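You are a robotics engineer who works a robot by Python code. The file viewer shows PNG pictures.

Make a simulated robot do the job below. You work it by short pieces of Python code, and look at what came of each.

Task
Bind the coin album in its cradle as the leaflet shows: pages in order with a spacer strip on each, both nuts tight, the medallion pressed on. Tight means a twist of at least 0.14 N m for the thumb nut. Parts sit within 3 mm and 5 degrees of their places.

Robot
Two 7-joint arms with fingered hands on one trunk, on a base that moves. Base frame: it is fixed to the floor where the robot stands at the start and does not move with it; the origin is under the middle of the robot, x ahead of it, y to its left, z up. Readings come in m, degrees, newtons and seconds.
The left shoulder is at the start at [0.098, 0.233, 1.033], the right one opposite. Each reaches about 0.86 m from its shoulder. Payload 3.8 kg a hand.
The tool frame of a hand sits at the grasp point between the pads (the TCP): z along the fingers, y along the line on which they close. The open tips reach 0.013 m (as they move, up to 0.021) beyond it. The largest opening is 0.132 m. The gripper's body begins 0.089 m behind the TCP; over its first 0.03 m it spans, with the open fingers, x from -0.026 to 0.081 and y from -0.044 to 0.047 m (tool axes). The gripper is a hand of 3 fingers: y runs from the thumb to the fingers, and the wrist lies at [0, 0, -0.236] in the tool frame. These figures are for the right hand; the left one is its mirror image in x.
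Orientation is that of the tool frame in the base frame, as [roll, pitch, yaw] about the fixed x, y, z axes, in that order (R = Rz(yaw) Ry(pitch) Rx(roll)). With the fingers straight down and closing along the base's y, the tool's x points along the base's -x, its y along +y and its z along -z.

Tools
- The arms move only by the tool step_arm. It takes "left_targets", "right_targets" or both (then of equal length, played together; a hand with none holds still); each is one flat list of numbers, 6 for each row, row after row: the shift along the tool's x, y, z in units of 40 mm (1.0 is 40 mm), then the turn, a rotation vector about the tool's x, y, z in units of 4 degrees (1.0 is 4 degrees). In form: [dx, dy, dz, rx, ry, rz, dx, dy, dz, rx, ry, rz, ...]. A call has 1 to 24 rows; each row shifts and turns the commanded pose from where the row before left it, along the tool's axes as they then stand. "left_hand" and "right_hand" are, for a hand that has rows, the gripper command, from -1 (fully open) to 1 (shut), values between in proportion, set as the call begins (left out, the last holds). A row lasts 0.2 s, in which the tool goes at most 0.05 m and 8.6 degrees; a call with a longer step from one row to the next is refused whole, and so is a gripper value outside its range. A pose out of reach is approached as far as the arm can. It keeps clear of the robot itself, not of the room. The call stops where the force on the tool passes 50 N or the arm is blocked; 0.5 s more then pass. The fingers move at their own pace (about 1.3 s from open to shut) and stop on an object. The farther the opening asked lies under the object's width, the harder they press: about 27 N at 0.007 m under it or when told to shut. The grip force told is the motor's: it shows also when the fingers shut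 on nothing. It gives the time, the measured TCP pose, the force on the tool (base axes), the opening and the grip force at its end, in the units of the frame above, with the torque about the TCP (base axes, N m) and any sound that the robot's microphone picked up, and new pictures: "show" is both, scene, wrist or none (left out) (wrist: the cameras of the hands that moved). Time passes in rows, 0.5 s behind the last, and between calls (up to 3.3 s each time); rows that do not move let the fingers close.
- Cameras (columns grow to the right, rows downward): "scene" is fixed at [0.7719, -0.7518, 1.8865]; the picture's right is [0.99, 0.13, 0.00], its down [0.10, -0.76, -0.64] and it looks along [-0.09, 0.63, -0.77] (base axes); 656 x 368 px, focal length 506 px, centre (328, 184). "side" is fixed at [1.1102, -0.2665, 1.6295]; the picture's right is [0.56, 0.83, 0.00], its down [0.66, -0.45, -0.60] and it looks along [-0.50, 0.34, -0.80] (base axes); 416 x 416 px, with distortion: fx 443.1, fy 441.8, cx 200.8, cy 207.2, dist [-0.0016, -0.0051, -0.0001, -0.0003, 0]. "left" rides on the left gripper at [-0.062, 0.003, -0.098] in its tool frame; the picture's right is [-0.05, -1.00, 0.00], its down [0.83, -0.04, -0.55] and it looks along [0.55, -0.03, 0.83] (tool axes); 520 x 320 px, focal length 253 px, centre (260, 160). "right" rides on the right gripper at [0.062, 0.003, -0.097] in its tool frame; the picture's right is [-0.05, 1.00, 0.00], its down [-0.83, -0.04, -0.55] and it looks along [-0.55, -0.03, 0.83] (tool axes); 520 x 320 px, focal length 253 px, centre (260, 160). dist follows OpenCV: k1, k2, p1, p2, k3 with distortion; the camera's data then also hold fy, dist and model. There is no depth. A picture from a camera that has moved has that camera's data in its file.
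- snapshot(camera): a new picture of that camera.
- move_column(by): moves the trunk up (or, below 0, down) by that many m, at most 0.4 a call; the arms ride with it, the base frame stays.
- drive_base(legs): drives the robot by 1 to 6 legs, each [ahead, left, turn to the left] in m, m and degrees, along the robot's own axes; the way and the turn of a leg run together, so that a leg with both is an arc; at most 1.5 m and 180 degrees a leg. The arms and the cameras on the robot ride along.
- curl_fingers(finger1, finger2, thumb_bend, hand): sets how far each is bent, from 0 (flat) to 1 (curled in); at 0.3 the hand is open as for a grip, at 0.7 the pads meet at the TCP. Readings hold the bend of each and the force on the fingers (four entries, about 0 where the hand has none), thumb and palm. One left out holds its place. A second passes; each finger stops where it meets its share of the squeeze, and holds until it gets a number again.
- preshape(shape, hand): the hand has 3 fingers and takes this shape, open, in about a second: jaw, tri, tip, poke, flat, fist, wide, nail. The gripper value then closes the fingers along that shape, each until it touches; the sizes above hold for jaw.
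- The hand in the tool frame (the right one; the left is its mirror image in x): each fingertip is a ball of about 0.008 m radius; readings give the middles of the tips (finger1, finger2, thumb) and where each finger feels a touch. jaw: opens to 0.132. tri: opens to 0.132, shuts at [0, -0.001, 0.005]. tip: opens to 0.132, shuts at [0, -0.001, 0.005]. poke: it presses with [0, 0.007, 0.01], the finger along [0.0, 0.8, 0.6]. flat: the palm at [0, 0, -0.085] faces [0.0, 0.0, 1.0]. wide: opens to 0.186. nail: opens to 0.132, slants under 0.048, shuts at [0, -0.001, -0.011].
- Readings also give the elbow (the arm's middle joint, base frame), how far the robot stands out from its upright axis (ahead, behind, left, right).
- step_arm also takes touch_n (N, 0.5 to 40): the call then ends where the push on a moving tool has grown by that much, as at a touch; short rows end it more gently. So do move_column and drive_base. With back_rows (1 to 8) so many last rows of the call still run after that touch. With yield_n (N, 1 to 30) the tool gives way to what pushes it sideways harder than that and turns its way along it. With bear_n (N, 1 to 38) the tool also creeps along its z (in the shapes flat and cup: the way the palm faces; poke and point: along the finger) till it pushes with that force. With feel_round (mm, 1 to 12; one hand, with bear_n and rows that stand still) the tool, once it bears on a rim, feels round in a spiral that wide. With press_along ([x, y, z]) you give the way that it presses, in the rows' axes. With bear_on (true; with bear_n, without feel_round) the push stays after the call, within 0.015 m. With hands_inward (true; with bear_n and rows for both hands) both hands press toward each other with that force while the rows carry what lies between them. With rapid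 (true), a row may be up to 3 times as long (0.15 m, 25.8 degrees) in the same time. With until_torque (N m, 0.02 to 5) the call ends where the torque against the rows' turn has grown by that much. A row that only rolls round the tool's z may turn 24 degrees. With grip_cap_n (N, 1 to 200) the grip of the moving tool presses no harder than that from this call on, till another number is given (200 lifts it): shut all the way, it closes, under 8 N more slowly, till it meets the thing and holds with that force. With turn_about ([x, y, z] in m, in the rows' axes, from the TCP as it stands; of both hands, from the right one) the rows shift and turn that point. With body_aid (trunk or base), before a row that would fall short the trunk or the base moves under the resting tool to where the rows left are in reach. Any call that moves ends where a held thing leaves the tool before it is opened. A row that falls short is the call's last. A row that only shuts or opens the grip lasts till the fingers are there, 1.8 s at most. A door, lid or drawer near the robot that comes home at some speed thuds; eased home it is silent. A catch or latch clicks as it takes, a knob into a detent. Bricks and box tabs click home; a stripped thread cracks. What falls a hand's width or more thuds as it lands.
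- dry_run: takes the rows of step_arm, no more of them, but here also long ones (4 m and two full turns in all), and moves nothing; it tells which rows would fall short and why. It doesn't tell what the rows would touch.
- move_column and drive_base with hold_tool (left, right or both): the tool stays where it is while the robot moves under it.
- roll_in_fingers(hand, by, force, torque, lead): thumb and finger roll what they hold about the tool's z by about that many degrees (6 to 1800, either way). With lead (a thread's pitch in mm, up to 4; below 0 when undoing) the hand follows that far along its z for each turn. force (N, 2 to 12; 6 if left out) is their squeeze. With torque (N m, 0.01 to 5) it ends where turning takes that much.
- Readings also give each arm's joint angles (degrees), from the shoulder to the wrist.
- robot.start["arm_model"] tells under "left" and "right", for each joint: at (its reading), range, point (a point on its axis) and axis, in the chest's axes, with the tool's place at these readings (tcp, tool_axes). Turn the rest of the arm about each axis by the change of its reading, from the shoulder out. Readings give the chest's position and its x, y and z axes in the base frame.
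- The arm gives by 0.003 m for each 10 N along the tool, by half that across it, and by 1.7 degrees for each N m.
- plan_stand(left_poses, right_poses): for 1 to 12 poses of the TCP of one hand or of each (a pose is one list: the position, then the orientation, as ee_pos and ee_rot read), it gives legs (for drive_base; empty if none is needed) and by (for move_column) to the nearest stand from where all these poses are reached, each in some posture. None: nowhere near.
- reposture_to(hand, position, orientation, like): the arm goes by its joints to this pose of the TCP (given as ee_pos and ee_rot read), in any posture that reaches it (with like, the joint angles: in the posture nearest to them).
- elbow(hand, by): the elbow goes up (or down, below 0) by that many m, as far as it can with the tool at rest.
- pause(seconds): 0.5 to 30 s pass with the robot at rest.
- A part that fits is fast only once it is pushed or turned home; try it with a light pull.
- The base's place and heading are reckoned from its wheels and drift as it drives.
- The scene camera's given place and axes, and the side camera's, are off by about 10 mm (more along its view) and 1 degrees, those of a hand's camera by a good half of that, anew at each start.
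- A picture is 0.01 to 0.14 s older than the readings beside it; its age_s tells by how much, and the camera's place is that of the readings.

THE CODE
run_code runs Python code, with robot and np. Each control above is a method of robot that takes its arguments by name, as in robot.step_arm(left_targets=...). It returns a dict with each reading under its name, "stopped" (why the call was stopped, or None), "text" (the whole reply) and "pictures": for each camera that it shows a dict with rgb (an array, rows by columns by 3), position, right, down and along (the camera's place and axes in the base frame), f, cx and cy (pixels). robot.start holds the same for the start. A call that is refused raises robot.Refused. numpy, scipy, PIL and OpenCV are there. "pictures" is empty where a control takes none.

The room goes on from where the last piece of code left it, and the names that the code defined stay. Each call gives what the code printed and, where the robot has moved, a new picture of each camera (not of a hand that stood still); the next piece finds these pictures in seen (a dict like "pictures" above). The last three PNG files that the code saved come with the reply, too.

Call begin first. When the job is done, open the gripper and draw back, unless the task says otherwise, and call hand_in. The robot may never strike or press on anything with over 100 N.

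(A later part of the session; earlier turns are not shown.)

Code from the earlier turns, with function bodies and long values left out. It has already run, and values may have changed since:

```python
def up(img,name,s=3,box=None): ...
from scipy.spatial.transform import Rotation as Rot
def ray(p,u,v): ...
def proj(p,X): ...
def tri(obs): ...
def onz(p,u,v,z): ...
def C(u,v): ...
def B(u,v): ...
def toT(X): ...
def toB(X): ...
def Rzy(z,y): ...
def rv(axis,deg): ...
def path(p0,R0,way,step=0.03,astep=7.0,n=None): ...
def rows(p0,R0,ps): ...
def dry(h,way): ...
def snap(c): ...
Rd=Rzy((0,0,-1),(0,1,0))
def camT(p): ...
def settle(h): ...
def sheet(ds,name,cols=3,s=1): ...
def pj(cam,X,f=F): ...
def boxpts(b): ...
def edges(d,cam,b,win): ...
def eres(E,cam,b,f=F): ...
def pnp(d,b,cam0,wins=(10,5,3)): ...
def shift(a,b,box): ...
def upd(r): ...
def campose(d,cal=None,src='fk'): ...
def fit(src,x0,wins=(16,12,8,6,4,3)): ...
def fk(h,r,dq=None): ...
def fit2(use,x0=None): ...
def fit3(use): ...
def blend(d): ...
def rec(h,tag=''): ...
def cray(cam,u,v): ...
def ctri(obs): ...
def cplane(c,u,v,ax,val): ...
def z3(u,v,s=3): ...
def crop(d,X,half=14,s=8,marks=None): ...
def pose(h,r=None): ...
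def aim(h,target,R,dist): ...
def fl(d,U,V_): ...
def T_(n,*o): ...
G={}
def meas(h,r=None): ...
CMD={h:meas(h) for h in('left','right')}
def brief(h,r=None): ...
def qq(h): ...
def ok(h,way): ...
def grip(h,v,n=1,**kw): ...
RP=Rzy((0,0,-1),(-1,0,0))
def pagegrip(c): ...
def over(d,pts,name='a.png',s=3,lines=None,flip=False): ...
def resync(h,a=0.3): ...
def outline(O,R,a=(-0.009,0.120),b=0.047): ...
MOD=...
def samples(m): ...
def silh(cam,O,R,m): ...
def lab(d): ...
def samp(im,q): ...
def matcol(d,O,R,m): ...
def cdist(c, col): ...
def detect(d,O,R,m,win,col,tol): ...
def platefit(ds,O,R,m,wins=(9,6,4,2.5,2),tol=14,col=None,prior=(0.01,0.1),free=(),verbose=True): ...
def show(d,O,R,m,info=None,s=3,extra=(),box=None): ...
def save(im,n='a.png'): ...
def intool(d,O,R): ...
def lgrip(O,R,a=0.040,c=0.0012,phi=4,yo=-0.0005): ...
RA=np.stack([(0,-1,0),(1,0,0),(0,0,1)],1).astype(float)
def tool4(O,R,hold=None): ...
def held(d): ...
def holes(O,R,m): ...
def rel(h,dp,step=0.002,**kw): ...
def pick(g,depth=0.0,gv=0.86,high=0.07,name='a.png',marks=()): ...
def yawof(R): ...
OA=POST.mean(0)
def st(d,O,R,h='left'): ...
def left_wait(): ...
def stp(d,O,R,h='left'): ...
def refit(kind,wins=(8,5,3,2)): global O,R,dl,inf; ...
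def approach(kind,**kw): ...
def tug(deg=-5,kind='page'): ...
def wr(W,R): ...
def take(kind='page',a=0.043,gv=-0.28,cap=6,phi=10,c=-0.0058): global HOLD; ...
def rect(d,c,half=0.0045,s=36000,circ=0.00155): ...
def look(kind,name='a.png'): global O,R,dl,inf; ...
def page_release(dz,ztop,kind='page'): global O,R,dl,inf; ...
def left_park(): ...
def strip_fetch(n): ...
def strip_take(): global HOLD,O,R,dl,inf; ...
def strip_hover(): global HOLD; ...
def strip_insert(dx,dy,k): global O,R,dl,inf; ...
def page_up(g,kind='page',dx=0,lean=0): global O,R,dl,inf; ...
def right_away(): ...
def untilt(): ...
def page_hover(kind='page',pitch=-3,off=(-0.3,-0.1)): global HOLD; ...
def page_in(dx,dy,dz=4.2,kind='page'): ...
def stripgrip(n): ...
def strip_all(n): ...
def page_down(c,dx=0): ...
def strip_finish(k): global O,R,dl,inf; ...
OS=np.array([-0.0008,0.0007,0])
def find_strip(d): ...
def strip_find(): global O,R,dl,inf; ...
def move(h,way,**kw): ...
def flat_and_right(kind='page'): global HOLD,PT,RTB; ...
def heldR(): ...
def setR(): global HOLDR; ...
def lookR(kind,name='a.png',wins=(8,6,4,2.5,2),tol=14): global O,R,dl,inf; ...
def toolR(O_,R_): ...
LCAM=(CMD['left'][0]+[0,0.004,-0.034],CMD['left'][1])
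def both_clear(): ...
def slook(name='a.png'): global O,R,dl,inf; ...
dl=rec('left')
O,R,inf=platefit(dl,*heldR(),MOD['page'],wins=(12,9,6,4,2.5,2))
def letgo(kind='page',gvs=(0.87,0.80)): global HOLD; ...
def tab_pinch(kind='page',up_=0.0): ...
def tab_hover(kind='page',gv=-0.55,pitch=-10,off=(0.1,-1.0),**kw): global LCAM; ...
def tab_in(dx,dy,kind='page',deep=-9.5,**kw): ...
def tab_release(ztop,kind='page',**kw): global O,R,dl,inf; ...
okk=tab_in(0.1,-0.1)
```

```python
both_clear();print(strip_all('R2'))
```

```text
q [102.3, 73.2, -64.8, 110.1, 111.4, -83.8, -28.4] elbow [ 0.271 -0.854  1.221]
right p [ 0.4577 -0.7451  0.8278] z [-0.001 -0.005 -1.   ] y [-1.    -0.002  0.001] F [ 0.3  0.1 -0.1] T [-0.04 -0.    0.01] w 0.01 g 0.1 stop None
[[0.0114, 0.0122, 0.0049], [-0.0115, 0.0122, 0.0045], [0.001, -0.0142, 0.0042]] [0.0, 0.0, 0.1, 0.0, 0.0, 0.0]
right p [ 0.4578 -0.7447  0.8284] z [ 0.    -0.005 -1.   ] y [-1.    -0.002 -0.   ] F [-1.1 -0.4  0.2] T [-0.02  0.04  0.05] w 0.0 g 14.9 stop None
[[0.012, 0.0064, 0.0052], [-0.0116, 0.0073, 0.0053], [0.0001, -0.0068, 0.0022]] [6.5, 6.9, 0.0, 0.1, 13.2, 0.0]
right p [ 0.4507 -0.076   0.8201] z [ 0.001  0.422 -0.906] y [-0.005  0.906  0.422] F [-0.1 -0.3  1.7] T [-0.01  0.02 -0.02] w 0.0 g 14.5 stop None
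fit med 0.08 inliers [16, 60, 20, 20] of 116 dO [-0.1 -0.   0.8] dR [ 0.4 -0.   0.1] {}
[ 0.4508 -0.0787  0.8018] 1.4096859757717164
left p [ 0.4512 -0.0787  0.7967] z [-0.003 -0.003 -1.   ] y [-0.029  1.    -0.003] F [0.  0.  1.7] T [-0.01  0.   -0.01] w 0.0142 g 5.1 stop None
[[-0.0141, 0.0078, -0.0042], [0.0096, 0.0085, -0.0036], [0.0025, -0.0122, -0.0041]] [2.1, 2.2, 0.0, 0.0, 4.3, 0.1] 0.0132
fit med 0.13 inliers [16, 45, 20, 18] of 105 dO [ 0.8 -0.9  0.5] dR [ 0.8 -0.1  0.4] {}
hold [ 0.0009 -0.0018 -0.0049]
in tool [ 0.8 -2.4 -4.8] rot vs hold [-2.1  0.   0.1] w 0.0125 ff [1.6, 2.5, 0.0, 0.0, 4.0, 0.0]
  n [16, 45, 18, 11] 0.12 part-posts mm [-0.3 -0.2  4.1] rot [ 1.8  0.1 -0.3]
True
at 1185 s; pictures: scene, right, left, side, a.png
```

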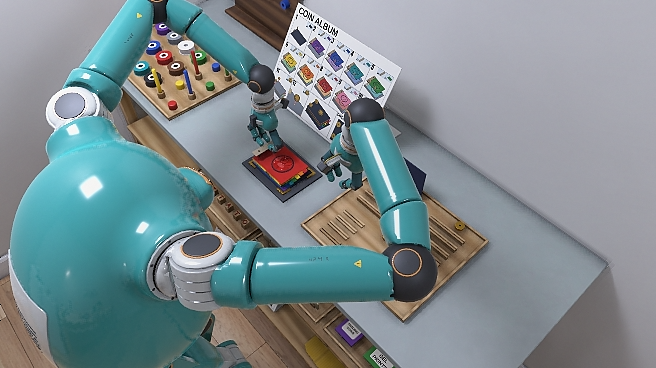

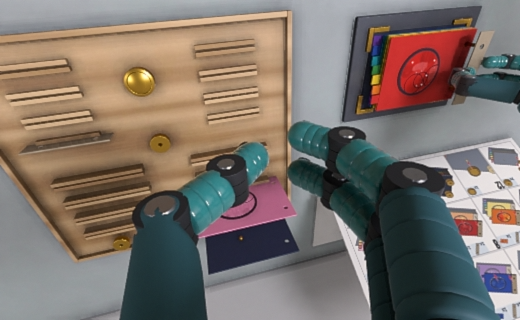

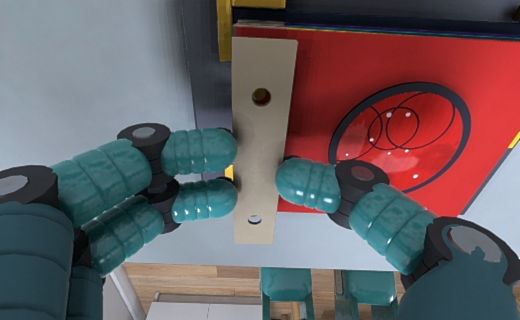

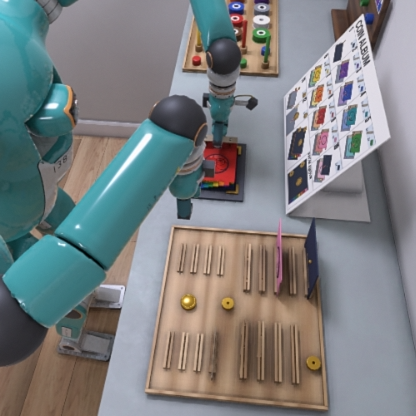

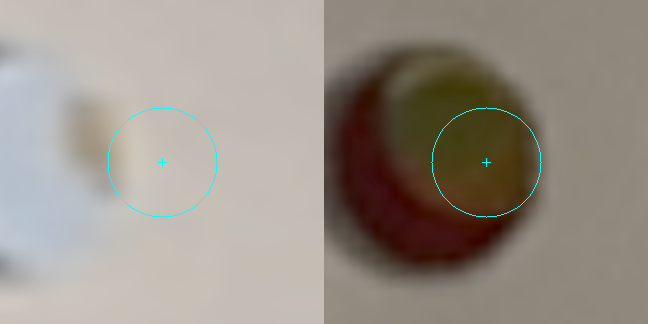

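```python
def strip_finish(k):
    global dl,O,R,inf
    zt=0.8152+0.0036*(k-1)
    dz=(O[2]-(zt+0.0025))*1000
    if dz>0.5:
        r=rel('left',(0,0,-dz),step=0.002,touch_n=2.5);slook()
        if O[2]>max(0.8432,zt+0.004):print('HANGS');return False
    grip('left',0.54,3);P,Rt=CMD['left']
    move('left',[(np.r_[P[:2],0.872],Rt)],step=0.008,quiet=True)
    dl=rec('left');O,R,inf=platefit(dl,np.r_[OA[:2]+OS[:2],zt],RA,MOD['strip'],wins=(8,5,3,2),tol=10,prior=(0.02,0.02));print('lies at',O,'expected',zt,np.degrees(Rot.from_matrix(R@RA.T).as_rotvec()).round(1));return True
HOLD=intool(dl,O,R)
print(strip_insert(-0.6,1.15,7))
```

```text
in tool [ 0.7 -2.6 -4.9] rot vs hold [-0.3  0.  -0.2] w 0.0123 ff [1.9, 2.4, 0.1, 0.0, 4.8, 0.0]
  n [16, 45, 15, 13] 0.18 part-posts mm [-0.9  2.  -3.5] rot [ 2.1  0.2 -0. ]
left p [ 0.4531 -0.2195  0.8408] z [-0.022 -0.005 -1.   ] y [ 0.007  1.    -0.005] F [ 0.2 -0.2  0.7] T [ 0.01 -0.02  0.03] w 0.0116 g 4.6 stop stopped in row 3 (left hand): the force on the tool changed by as much as was asked; the commanded pose now lies on the row's line, as far along as the tool got
[ 0.4525 -0.222   0.8454] [ 2.2 -1.  -0. ] [ 0.0007 -0.0022 -0.0047] [16, 45, 15, 10] [2.4, 2.8, 0.0, 0.1, 5.4, 0.0]
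HANGS
False
at 1188 s; pictures: scene, left, side, a.png
```

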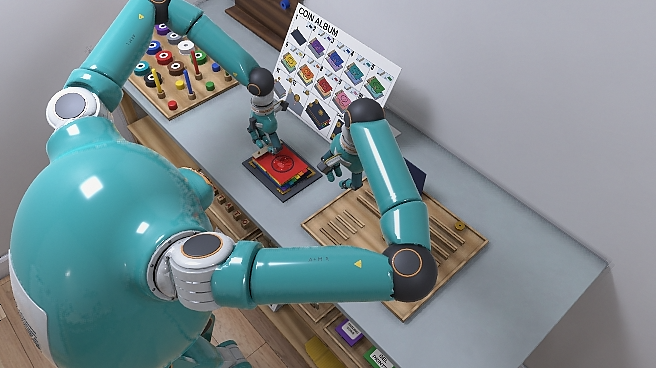

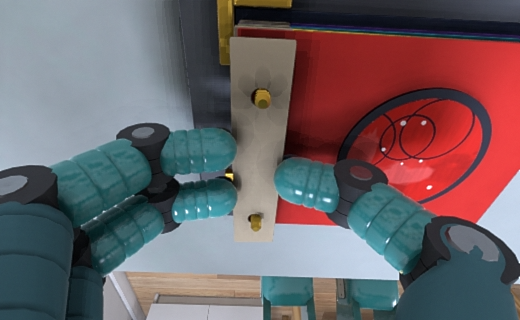

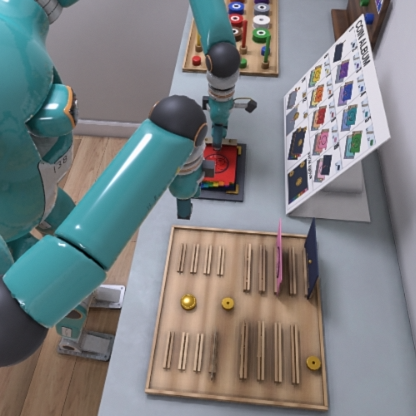

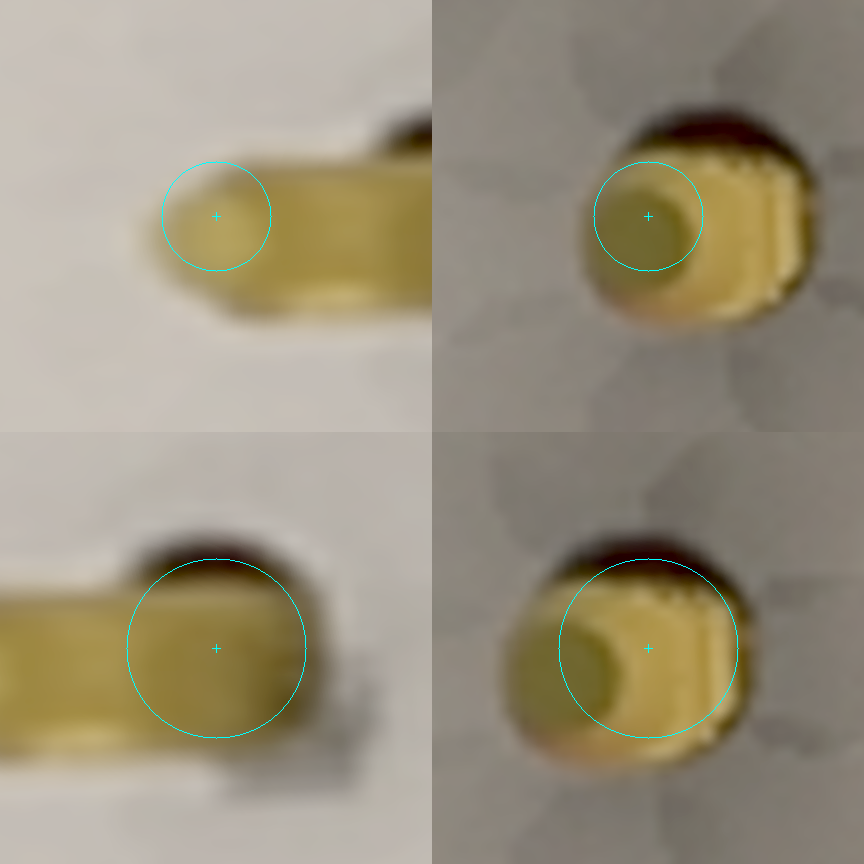

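```python
HOLD=intool(dl,O,R)
rel('left',(0.1,-0.7,1.2),step=0.001);slook('b.png');r=rel('left',(0,0,-5),step=0.001,touch_n=2.2);slook()
```

```text
left p [ 0.4534 -0.2197  0.8414] z [-0.022 -0.005 -1.   ] y [ 0.007  1.    -0.006] F [-0.4 -0.6 -0.1] T [ 0.01 -0.03  0.01] w 0.0115 g 5.0 stop None
[ 0.4525 -0.222   0.8462] [ 2.5 -1.  -0.1] [ 0.0007 -0.0022 -0.0047] [16, 45, 15, 11] [2.3, 2.7, 0.1, 0.0, 5.2, 0.1]
left p [ 0.4532 -0.2208  0.8398] z [-0.022 -0.005 -1.   ] y [ 0.007  1.    -0.005] F [ 0.1  0.1 -0.3] T [ 0.01  0.01 -0.01] w 0.0116 g 5.2 stop stopped in row 5 (left hand): the force on the tool changed by as much as was asked; the commanded pose now lies on the row's line, as far along as the tool got
[ 0.4523 -0.2229  0.8446] [ 2.3 -0.9 -0.1] [ 0.0007 -0.0021 -0.0046] [16, 45, 15, 3] [2.3, 2.9, 0.0, 0.0, 5.2, 0.1]
at 1190 s; pictures: scene, side, b.png, a.png
```

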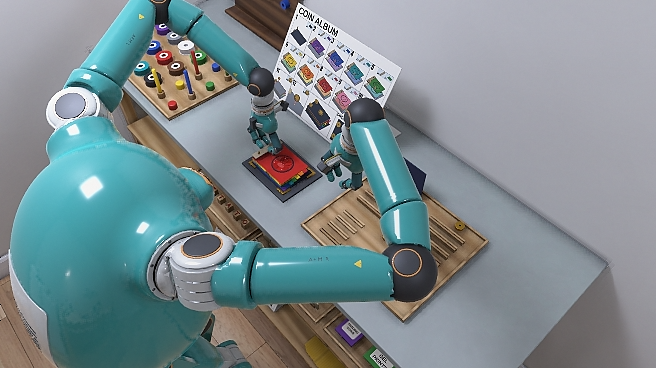

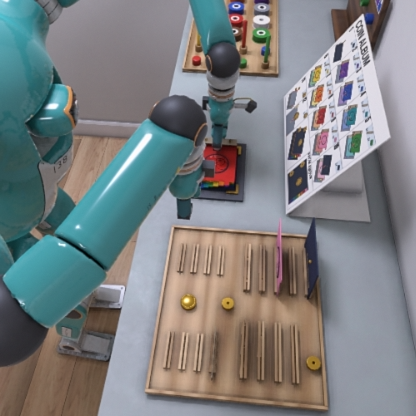

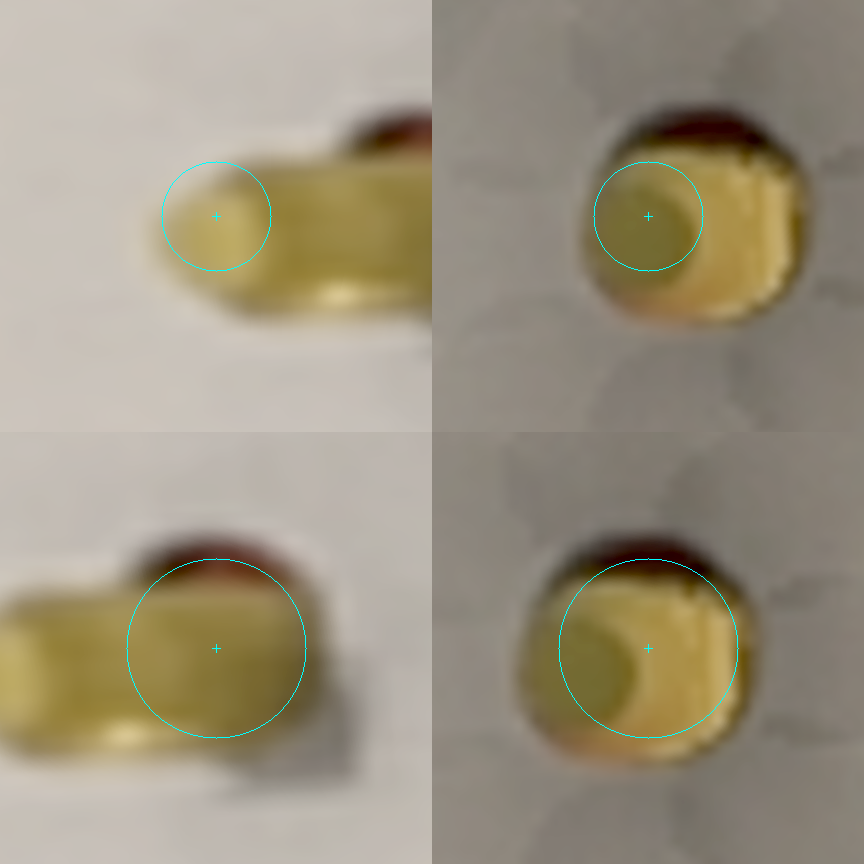

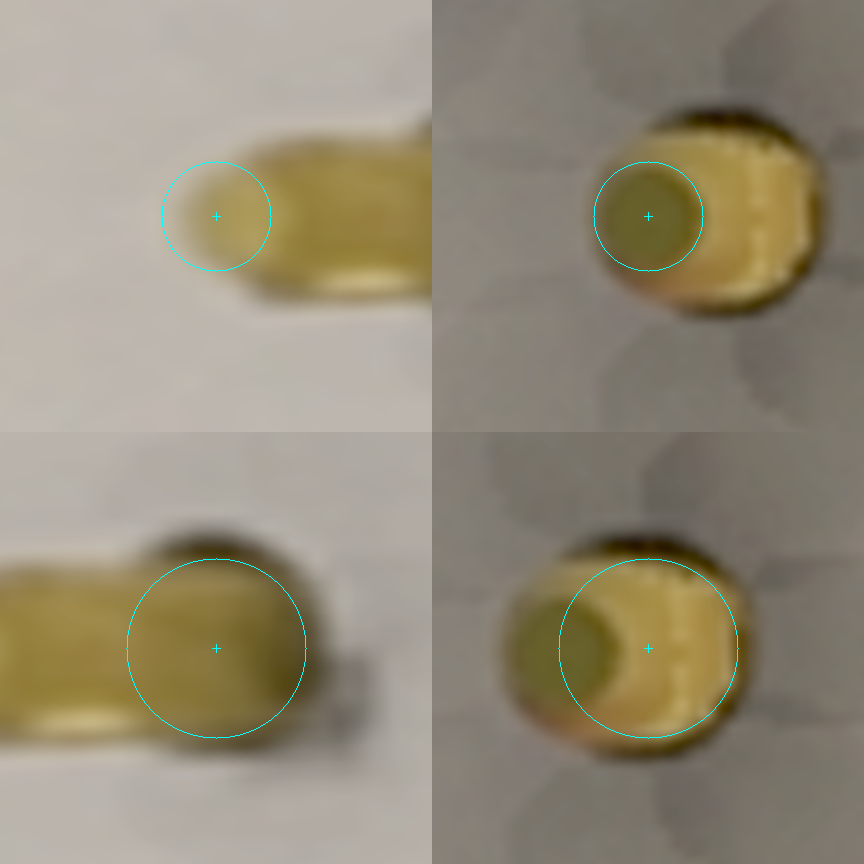

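```python
rel('left',(0.65,-0.1,1.5),step=0.001);r=rel('left',(0,0,-5.5),step=0.001,touch_n=2.2);slook()
if O[2]<0.8432:print(strip_finish(7))
```

```text
left p [ 0.4534 -0.2208  0.8417] z [-0.023 -0.006 -1.   ] y [ 0.007  1.    -0.006] F [-0.   1.  -0.2] T [ 0.01 -0.01  0.  ] w 0.0114 g 4.8 stop None
left p [ 0.4528 -0.221   0.8362] z [-0.023 -0.005 -1.   ] y [ 0.007  1.    -0.005] F [-0.5  0.3  0.3] T [ 0.02  0.   -0.05] w 0.0114 g 5.4 stop None
[ 0.4522 -0.2226  0.8409] [-1.9 -0.1  0. ] [ 0.0007 -0.0016 -0.0046] [16, 43, 14, 11] [2.0, 3.2, 0.1, 0.0, 5.2, 0.0]
left p [ 0.453  -0.2202  0.8337] z [-0.023 -0.004 -1.   ] y [ 0.007  1.    -0.004] F [0.2 0.1 0.7] T [-0.02 -0.01  0.01] w 0.0114 g 4.9 stop None
[ 0.4523 -0.2221  0.838 ] [-1.7 -0.   0. ] [ 0.0007 -0.0016 -0.0045] [15, 44, 15, 12] [1.9, 3.3, 0.0, 0.0, 5.1, 0.0]
fit med 0.18 inliers [16, 56, 15, 12] of 106 dO [-0.4  0.6  0.6] dR [ 2.7 -0.   0.1] {}
lies at [ 0.4527 -0.2227  0.8374] expected 0.8368 [-0.  -2.7  0.1]
True
at 1197 s; pictures: scene, left, side, a.png
```

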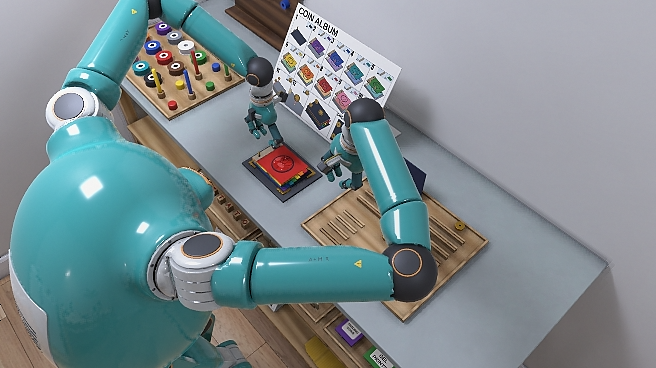

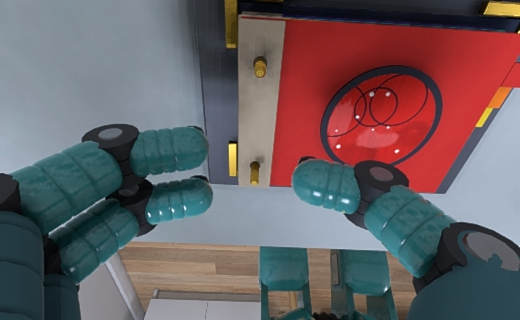

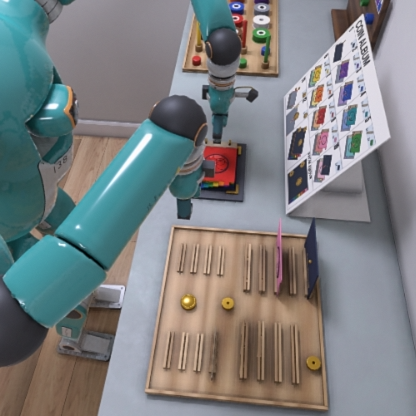

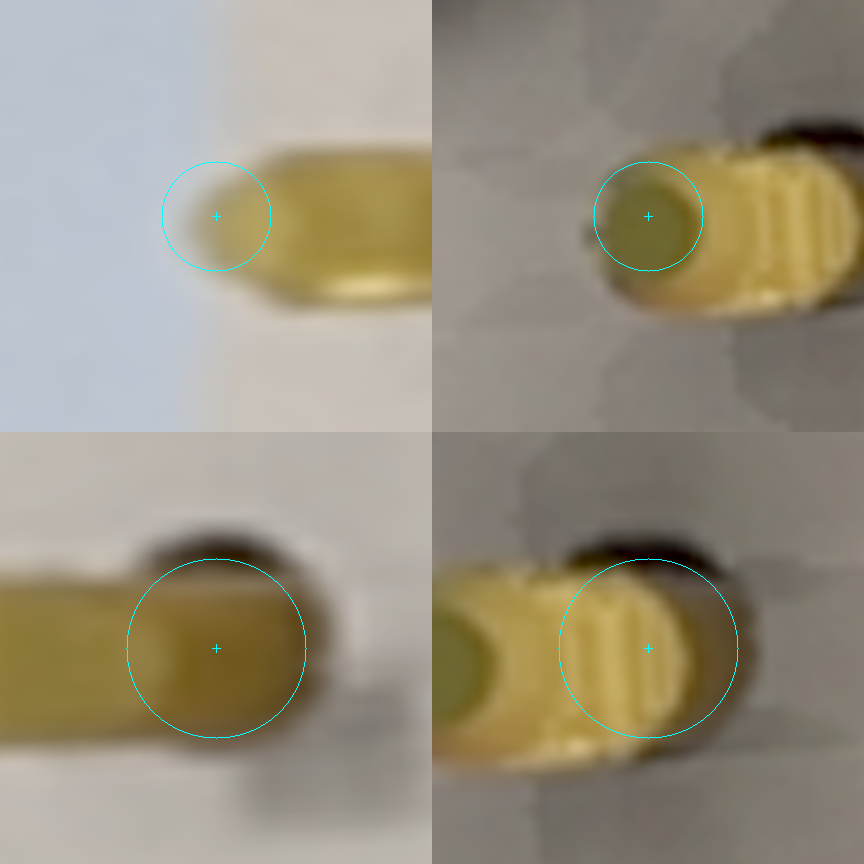

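```python
left_wait()
print({k:v for k,v in G.items() if k[:4] in('pink','cove')})
g=pagegrip('pink');print(g)
w=[((0.46,(g[1]-0.5)/2,1.03),RP),(g+[0,0,0.07],RP),(g,RP),((g[0],g[1],0.96),RP),((g[0],g[1],1.035),RP),((0.48,(g[1]-0.45)/2,1.06),rv((0,0,1),60)@Rd)]
print(ok('right',w))
g=pagegrip('cover');print(g)
w=[((0.46,(g[1]-0.5)/2,1.03),RP),(g+[0,0,0.07],RP),(g,RP),((g[0],g[1],0.96),RP),((g[0],g[1],1.035),RP),((0.48,(g[1]-0.45)/2,1.06),rv((0,0,1),60)@Rd)]
print(ok('right',w))
```

```text
{'coverL': array([ 0.6652, -0.4867,  0.9085]), 'coverR': array([ 0.6669, -0.618 ,  0.9073]), 'pinkL': array([ 0.6004, -0.4891,  0.901 ]), 'pinkR': array([ 0.6017, -0.6289,  0.9002])}
[ 0.6013 -0.5861  0.9006]
(True, 'every row is in reach')
[ 0.6665 -0.5837  0.9079]
(False, 'right hand would fall short: row 5 (row 5: the arm is stretched; short by 0.037 m and 0.0 degrees; another posture of the arm reaches the last pose; with body_aid the robot looks for a place from which the rows are in reach)')
at 1201 s; pictures: scene, left, side
```

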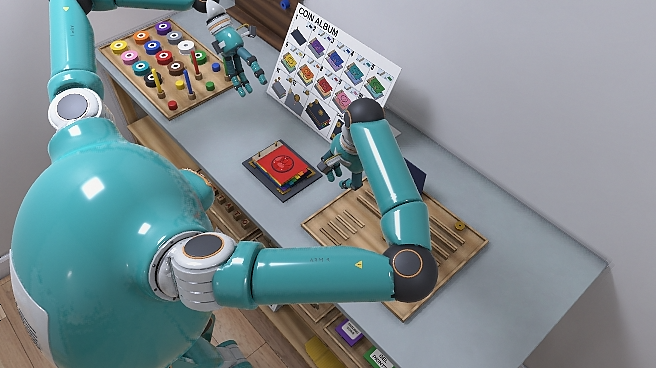

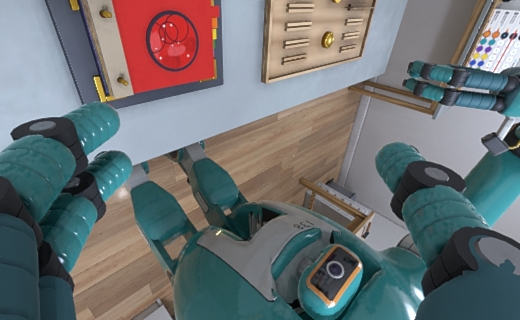

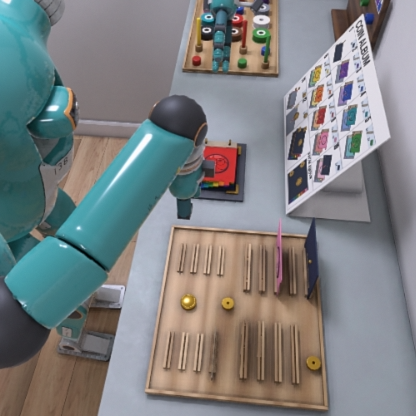

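```python
d,g=page_down('pink',-0.0008);qq('right');print(g)
_=over(d,[G['pinkL'],G['pinkR'],g,G['coverL'],G['coverR']],'a.png',2)
```

```text
right p [ 0.6019 -0.5876  0.9014] z [ 0.002 -0.003 -1.   ] y [-1.     0.    -0.002] F [ 0.5  0.5 -0.5] T [0.02 0.02 0.  ] w 0.0098 g 0.0 stop None
[[0.0119, 0.0129, 0.0051], [-0.0125, 0.0129, 0.0047], [0.0, -0.0143, 0.0042]] [0.0, 0.0, 0.0, 0.1, 0.0, 0.1]
    q [93.1, 45.7, -66.4, 65.3, 85.2, -90.6, -141.4] elbow [ 0.35  -0.75   1.136]
[ 0.6005 -0.5861  0.9006]
at 1209 s; pictures: scene, right, side, a.png
```

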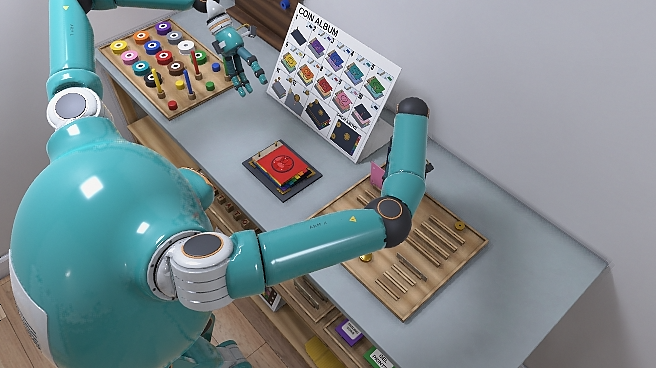

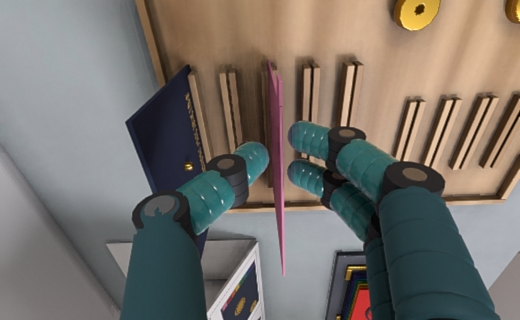

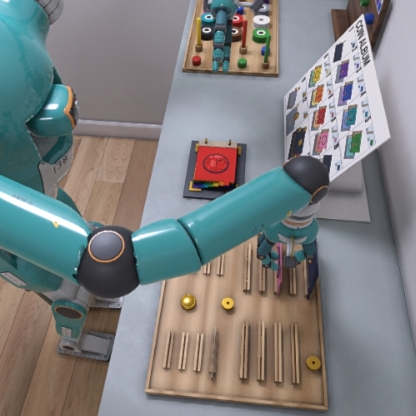

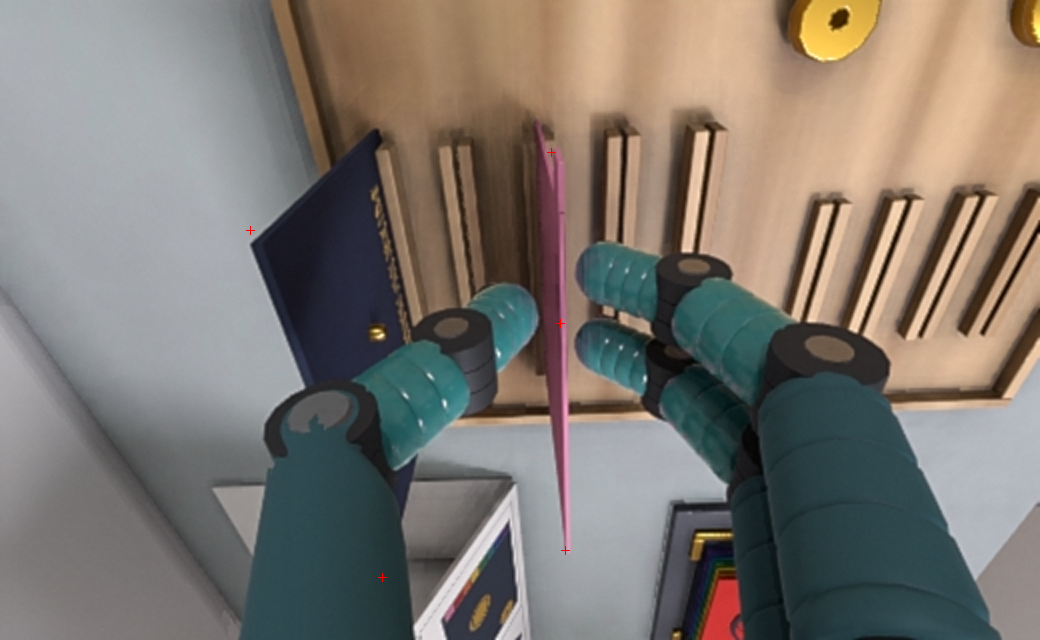

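```python
okk=page_up(g,'page') and take('page',a=0.046,phi=11,c=-0.0050) and letgo('page');print(okk)
save(show(dl,O,R,MOD['page'],s=2),'b.png')
```

```text
right p [ 0.6014 -0.5874  0.9007] z [ 0.001 -0.002 -1.   ] y [-1.    -0.001 -0.001] F [-0.1  0.1 -0.4] T [0.02 0.   0.04] w 0.0 g 20.1 stop None
[[0.0119, 0.0053, 0.0037], [-0.0115, 0.0066, 0.0049], [0.0007, -0.0069, 0.003]] [8.4, 9.8, 0.1, 0.1, 18.1, 0.0]
fit med 0.12 inliers [46, 57, 20, 18] of 145 dO [ 0.3  0.9 -2.2] dR [ 0.3 -0.6  0.7] {}
in right tool [-0.0003 -0.0009 -0.002 ]
t 1222.3 in tool [-47.2  -5.8  16. ] [11.3  0.3  0.4] w 0.1114 ff [0.0, 0.0, 0.0, 0.0, 0.1, 0.1] touch None
t 1223.8 in tool [-44.1  -1.3  -5.9] [11.4 -0.   0.1] w 0.1114 ff [0.0, 0.0, 0.0, 0.0, 0.1, 0.1] touch None
t 1224.4 in tool [-46.3  -0.4  -4.8] [11.3  0.   0.1] w 0.1114 ff [0.0, 0.0, 0.0, 0.1, 0.0, 0.0] touch None
t 1226.0 in tool [-46.4  -0.3  -5.9] [11.7 -0.6  0.1] w 0.0893 ff [3.1, 2.9, 0.1, 0.0, 5.8, 0.1] touch [[-0.012, 0.0475, 0.004], [0.0116, 0.0467, 0.0043], [-0.0001, -0.0482, -0.0153]]
t 1227.2 in tool [-46.4  -0.3  -5.9] [11.6 -0.6  0. ] w 0.0893 ff [3.0, 3.0, 0.0, 0.0, 5.7, 0.0] touch [[-0.0126, 0.0469, 0.0043], [0.0108, 0.0461, 0.0045], [0.0004, -0.0478, -0.0151]]
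NOT GOOD
False
at 1227 s; pictures: scene, right, left, side, b.png
```

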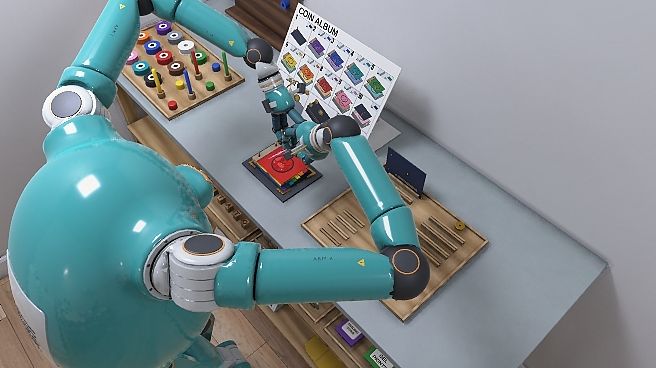

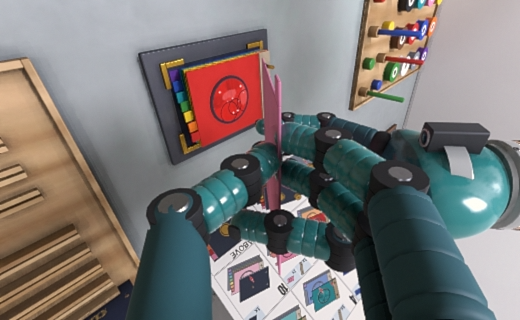

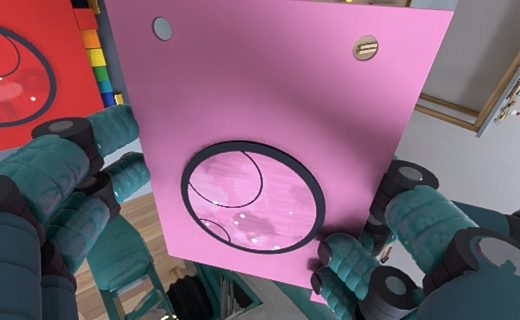

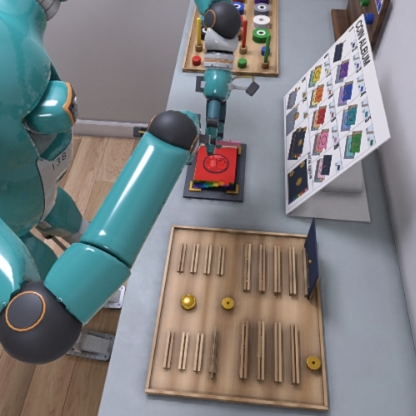

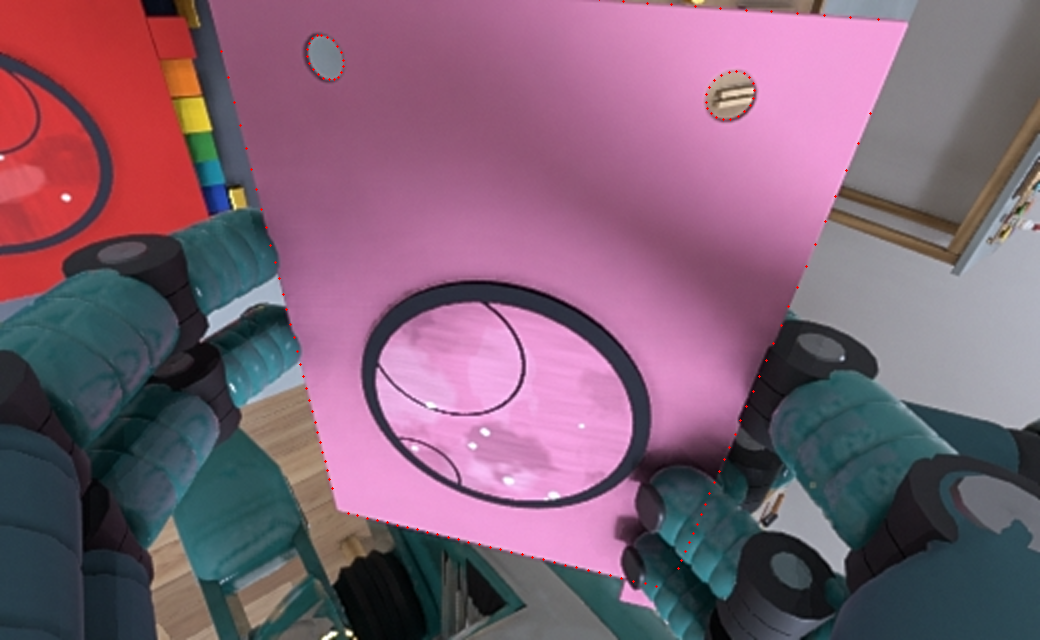

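```python
okk=letgo('page');print(okk)
if okk:
    grip('right',0.76,1);flat_and_right('page')
```

```text
t 1228.5 in tool [-46.4  -0.2  -6.4] [12.1 -0.7  0. ] w 0.0892 ff [3.1, 2.9, 0.0, 0.0, 5.8, 0.0] touch [[-0.0121, 0.0471, 0.0039], [0.0109, 0.0467, 0.0039], [0.0001, -0.0471, -0.016]]
t 1229.0 in tool [-46.4  -0.2  -6.4] [12.1 -0.7  0. ] w 0.0892 ff [3.2, 2.9, 0.0, 0.0, 5.9, 0.0] touch [[-0.0115, 0.047, 0.0037], [0.0115, 0.0462, 0.0039], [0.0003, -0.0464, -0.0156]]
t 1230.0 in tool [-46.4  -0.2  -6.4] [12.1 -0.7  0.1] w 0.0892 ff [3.0, 3.0, 0.0, 0.0, 5.8, 0.1] touch [[-0.0117, 0.0471, 0.0049], [0.0111, 0.0459, 0.0035], [0.0, -0.0469, -0.0159]]
t 1230.6 in tool [-46.4  -0.2  -6.4] [12.1 -0.7  0. ] w 0.0892 ff [3.1, 2.9, 0.1, 0.1, 5.8, 0.1] touch [[-0.0124, 0.0472, 0.0038], [0.011, 0.0463, 0.004], [-0.0002, -0.0477, -0.0151]]
t 1231.1 in tool [-46.4  -0.2  -6.4] [12.1 -0.7  0. ] w 0.0892 ff [3.1, 2.9, 0.1, 0.0, 5.7, 0.0] touch [[-0.0112, 0.0474, 0.0035], [0.0105, 0.0463, 0.0042], [0.0002, -0.0468, -0.016]]
t 1232.1 in tool [-46.4  -0.2  -6.4] [12.1 -0.7  0. ] w 0.0892 ff [3.1, 2.8, 0.0, 0.1, 5.8, 0.0] touch [[-0.0113, 0.0478, 0.004], [0.0104, 0.0457, 0.0038], [0.0002, -0.0467, -0.0161]]
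True
in tool [-46.4  -0.1  -6.5] rot vs hold [ 0.2 -0.3 -0.2] w 0.0889 ff [2.9, 2.9, 0.1, 0.1, 5.8, 0.1]
  n [47, 34, 20, 20] 0.16 part-posts mm [ 1.3  2.1 50.2] rot [-4.7  0.1 -0.4]
right p [ 0.4534 -0.3623  0.9121] z [ 0.004  0.997 -0.081] y [0.001 0.081 0.997] F [-0.2 -0.8 -0.6] T [ 0.04 -0.    0.01] w 0.0159 g 0.0 stop None
    q [47.9, 40.6, -42.3, 92.9, 133.2, -43.7, -84.0] elbow [ 0.229 -0.795  0.946]
at 1250 s; pictures: scene, right, left, side, a.png
```

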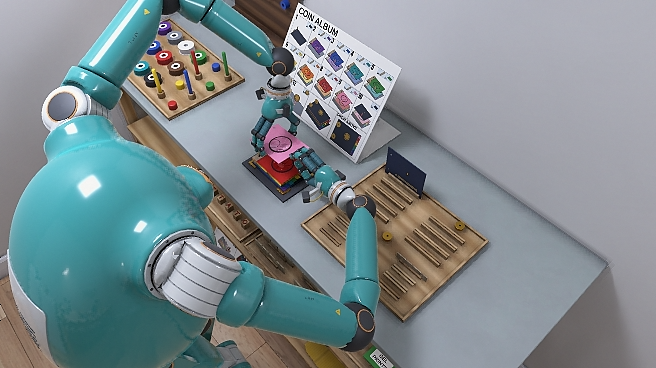

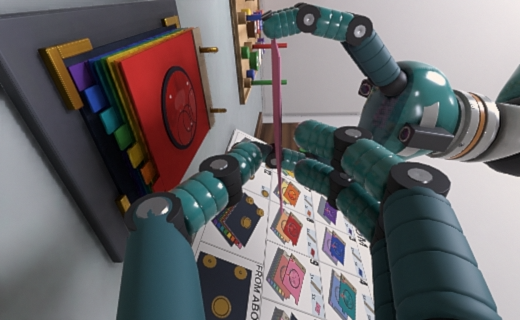

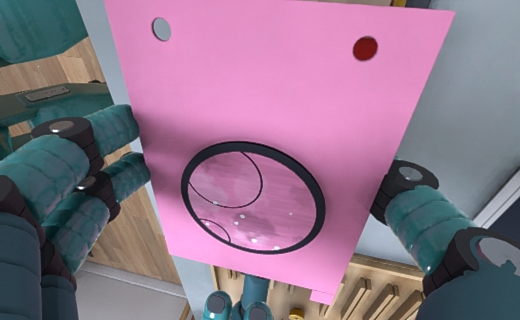

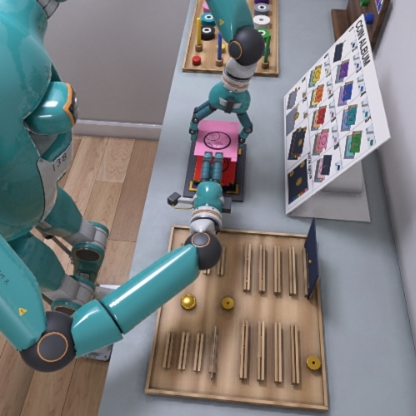

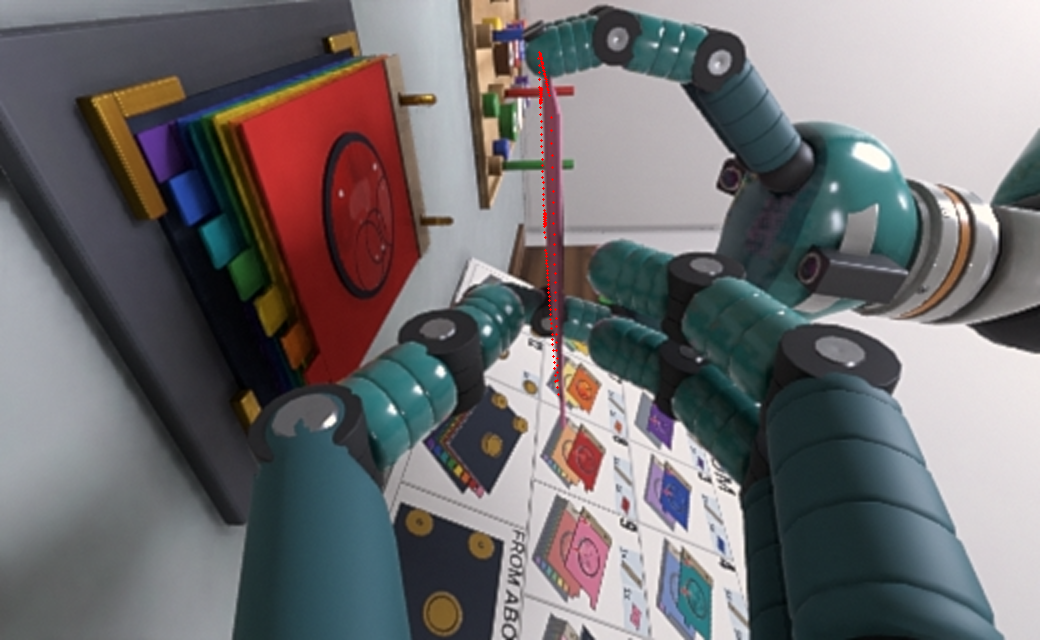

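```python
okk=tab_pinch('page',0.0010);print(okk)
if okk:tab_hover('page',off=(0.2,-1.1))
```

```text
right p [ 0.4541 -0.3388  0.9108] z [ 0.004  0.997 -0.082] y [0.001 0.082 0.997] F [0.5 0.4 0.3] T [ 0.    0.   -0.01] w 0.0159 g 0.0 stop None
[[0.0115, 0.0067, 0.0051], [-0.0118, 0.0062, 0.0052], [0.0, -0.0072, 0.0027]] [9.1, 8.7, 0.0, 0.1, 17.4, 0.0] [[0.0125, 0.0016, 0.0051], [-0.0118, 0.001, 0.0047], [0.0, -0.0015, 0.003]]
in tool [-46.   -0.1  -7. ] rot vs hold [-0.1 -0.8 -0.1] w 0.0889 ff [2.9, 2.8, 0.0, 0.0, 5.8, 0.0]
  n [49, 23, 20, 20] 0.19 part-posts mm [ 1.4  1.1 51.3] rot [-3.9  0.1 -0.5]
edge in right tool [ 0.0007 -0.001  -0.0032]
True
t 1255.1 inR [  0.7 -13.8 115. ] rot vs hold [ 7.   0.3 -0.6] ff [9.1, 9.1, 0.1, 0.1, 18.4, 0.0]
  n [60, 27, 10, 20] 0.13 part-posts mm [ 0.8 -1.2 37.3] rot [-11.   -0.5  -0.1]
t 1257.3 inR [  0.7 -13.8 115.1] rot vs hold [ 0. -0.  0.] ff [9.3, 9.1, 0.1, 0.1, 18.3, 0.1]
  n [60, 27, 10, 20] 0.16 part-posts mm [ 0.8 -1.2 37.3] rot [-11.   -0.5  -0.2]
t 1260.4 inR [ -1.2 -12.6 115.1] rot vs hold [ 0.2 -0.  -0.1] ff [8.9, 8.8, 0.0, 0.0, 18.0, 0.0]
  n [55, 38, 20, 20] 0.11 part-posts mm [ 1.2 -0.7 25.5] rot [-10.3  -0.4  -0.2]
t 1261.7 inR [ -0.3 -12.5 115.2] rot vs hold [-0.1 -0.   0.1] ff [8.9, 8.9, 0.0, 0.0, 18.0, 0.0]
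  n [60, 44, 13, 20] 0.1 part-posts mm [ 0.8 -0.7 10.9] rot [-9.8  0.1 -0.2]
right p [ 0.4528 -0.3384  0.8734] z [ 0.003  0.998 -0.059] y [0.01  0.059 0.998] F [-0.1 -1.8 -1.3] T [-0.01 -0.01  0.02] w 0.0 g 19.9 stop None
t 1262.7 inR [  0. -13. 115.] rot vs hold [-0.  -0.  -0.1] ff [8.9, 9.0, 0.1, 0.0, 18.0, 0.0]
  n [59, 44, 17, 20] 0.11 part-posts mm [ 0.1 -0.6  2.9] rot [-9.8  0.1 -0.1]
at 1263 s; pictures: scene, right, left, side, a.png
```

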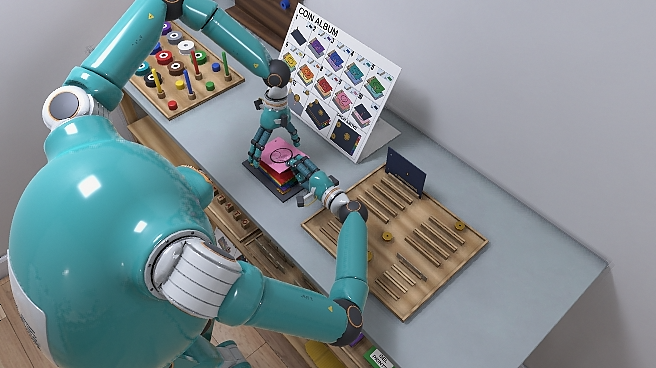

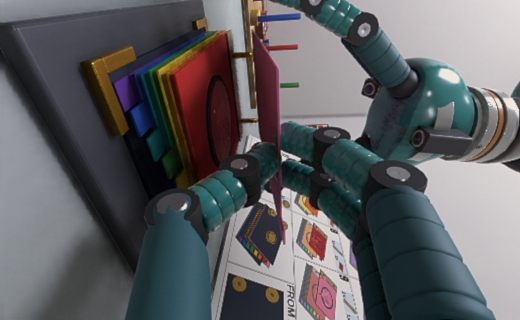

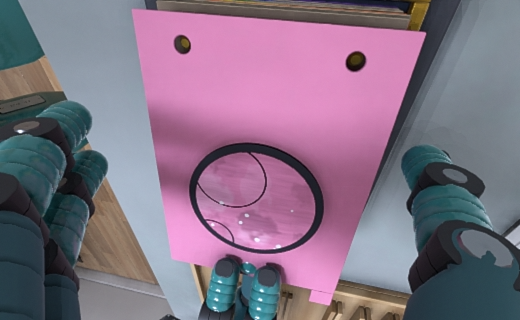

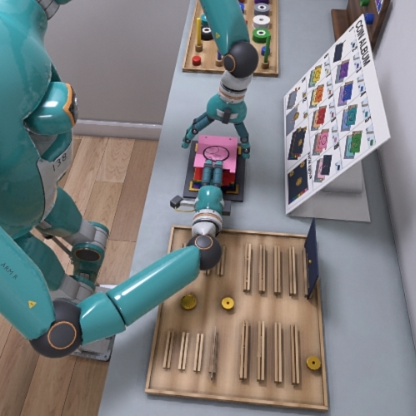

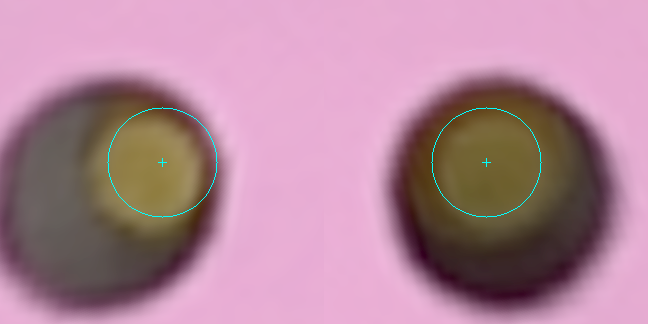

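```python
okk=tab_in(0.0,-0.2,deep=-9.3);print(okk)
if okk:tab_release(0.8366)
```

```text
t 1264.8 inR [ -1.1 -12.1 115. ] rot vs hold [-0.6 -0.4  0.3] ff [8.6, 9.4, 0.0, 0.1, 18.0, 0.1]
  n [60, 44, 13, 13] 0.11 part-posts mm [ 0.9 -1.  -3.7] rot [-9.2  0.4 -0.5]
right p [ 0.4516 -0.3385  0.8612] z [ 0.003  0.998 -0.059] y [0.01  0.059 0.998] F [-0.1  0.1  0.4] T [-0.    0.04  0.02] w 0.0 g 20.1 stop None
t 1266.0 inR [ -1.8 -12.9 115. ] rot vs hold [-0.1 -0.6  0.4] ff [8.6, 9.3, 0.0, 0.1, 18.2, 0.1]
  n [60, 42, 12, 14] 0.12 part-posts mm [ 0.7 -0.7 -9.2] rot [-9.7  0.6 -0.7]
True
right p [ 0.4518 -0.3385  0.8612] z [ 0.004  0.998 -0.059] y [0.01  0.059 0.998] F [ 0.3  0.3 -0.3] T [ 0.01 -0.    0.02] w 0.0062 g 0.1 stop None
right p [ 0.4527 -0.3684  0.8604] z [ 0.004  0.998 -0.058] y [0.011 0.058 0.998] F [-0.2 -0.   0. ] T [ 0.    0.01 -0.03] w 0.0089 g 0.1 stop None
fit med 0.15 inliers [60, 49, 12, 12] of 141 dO [-0.1  0.1 -0.3] dR [ 0.1  0.3 -0.3] {}
lies at [ 0.453  -0.2237  0.8363] expected 0.8366 [ 0.3 -0.1 -0.3]
at 1270 s; pictures: scene, right, side, a.png
```

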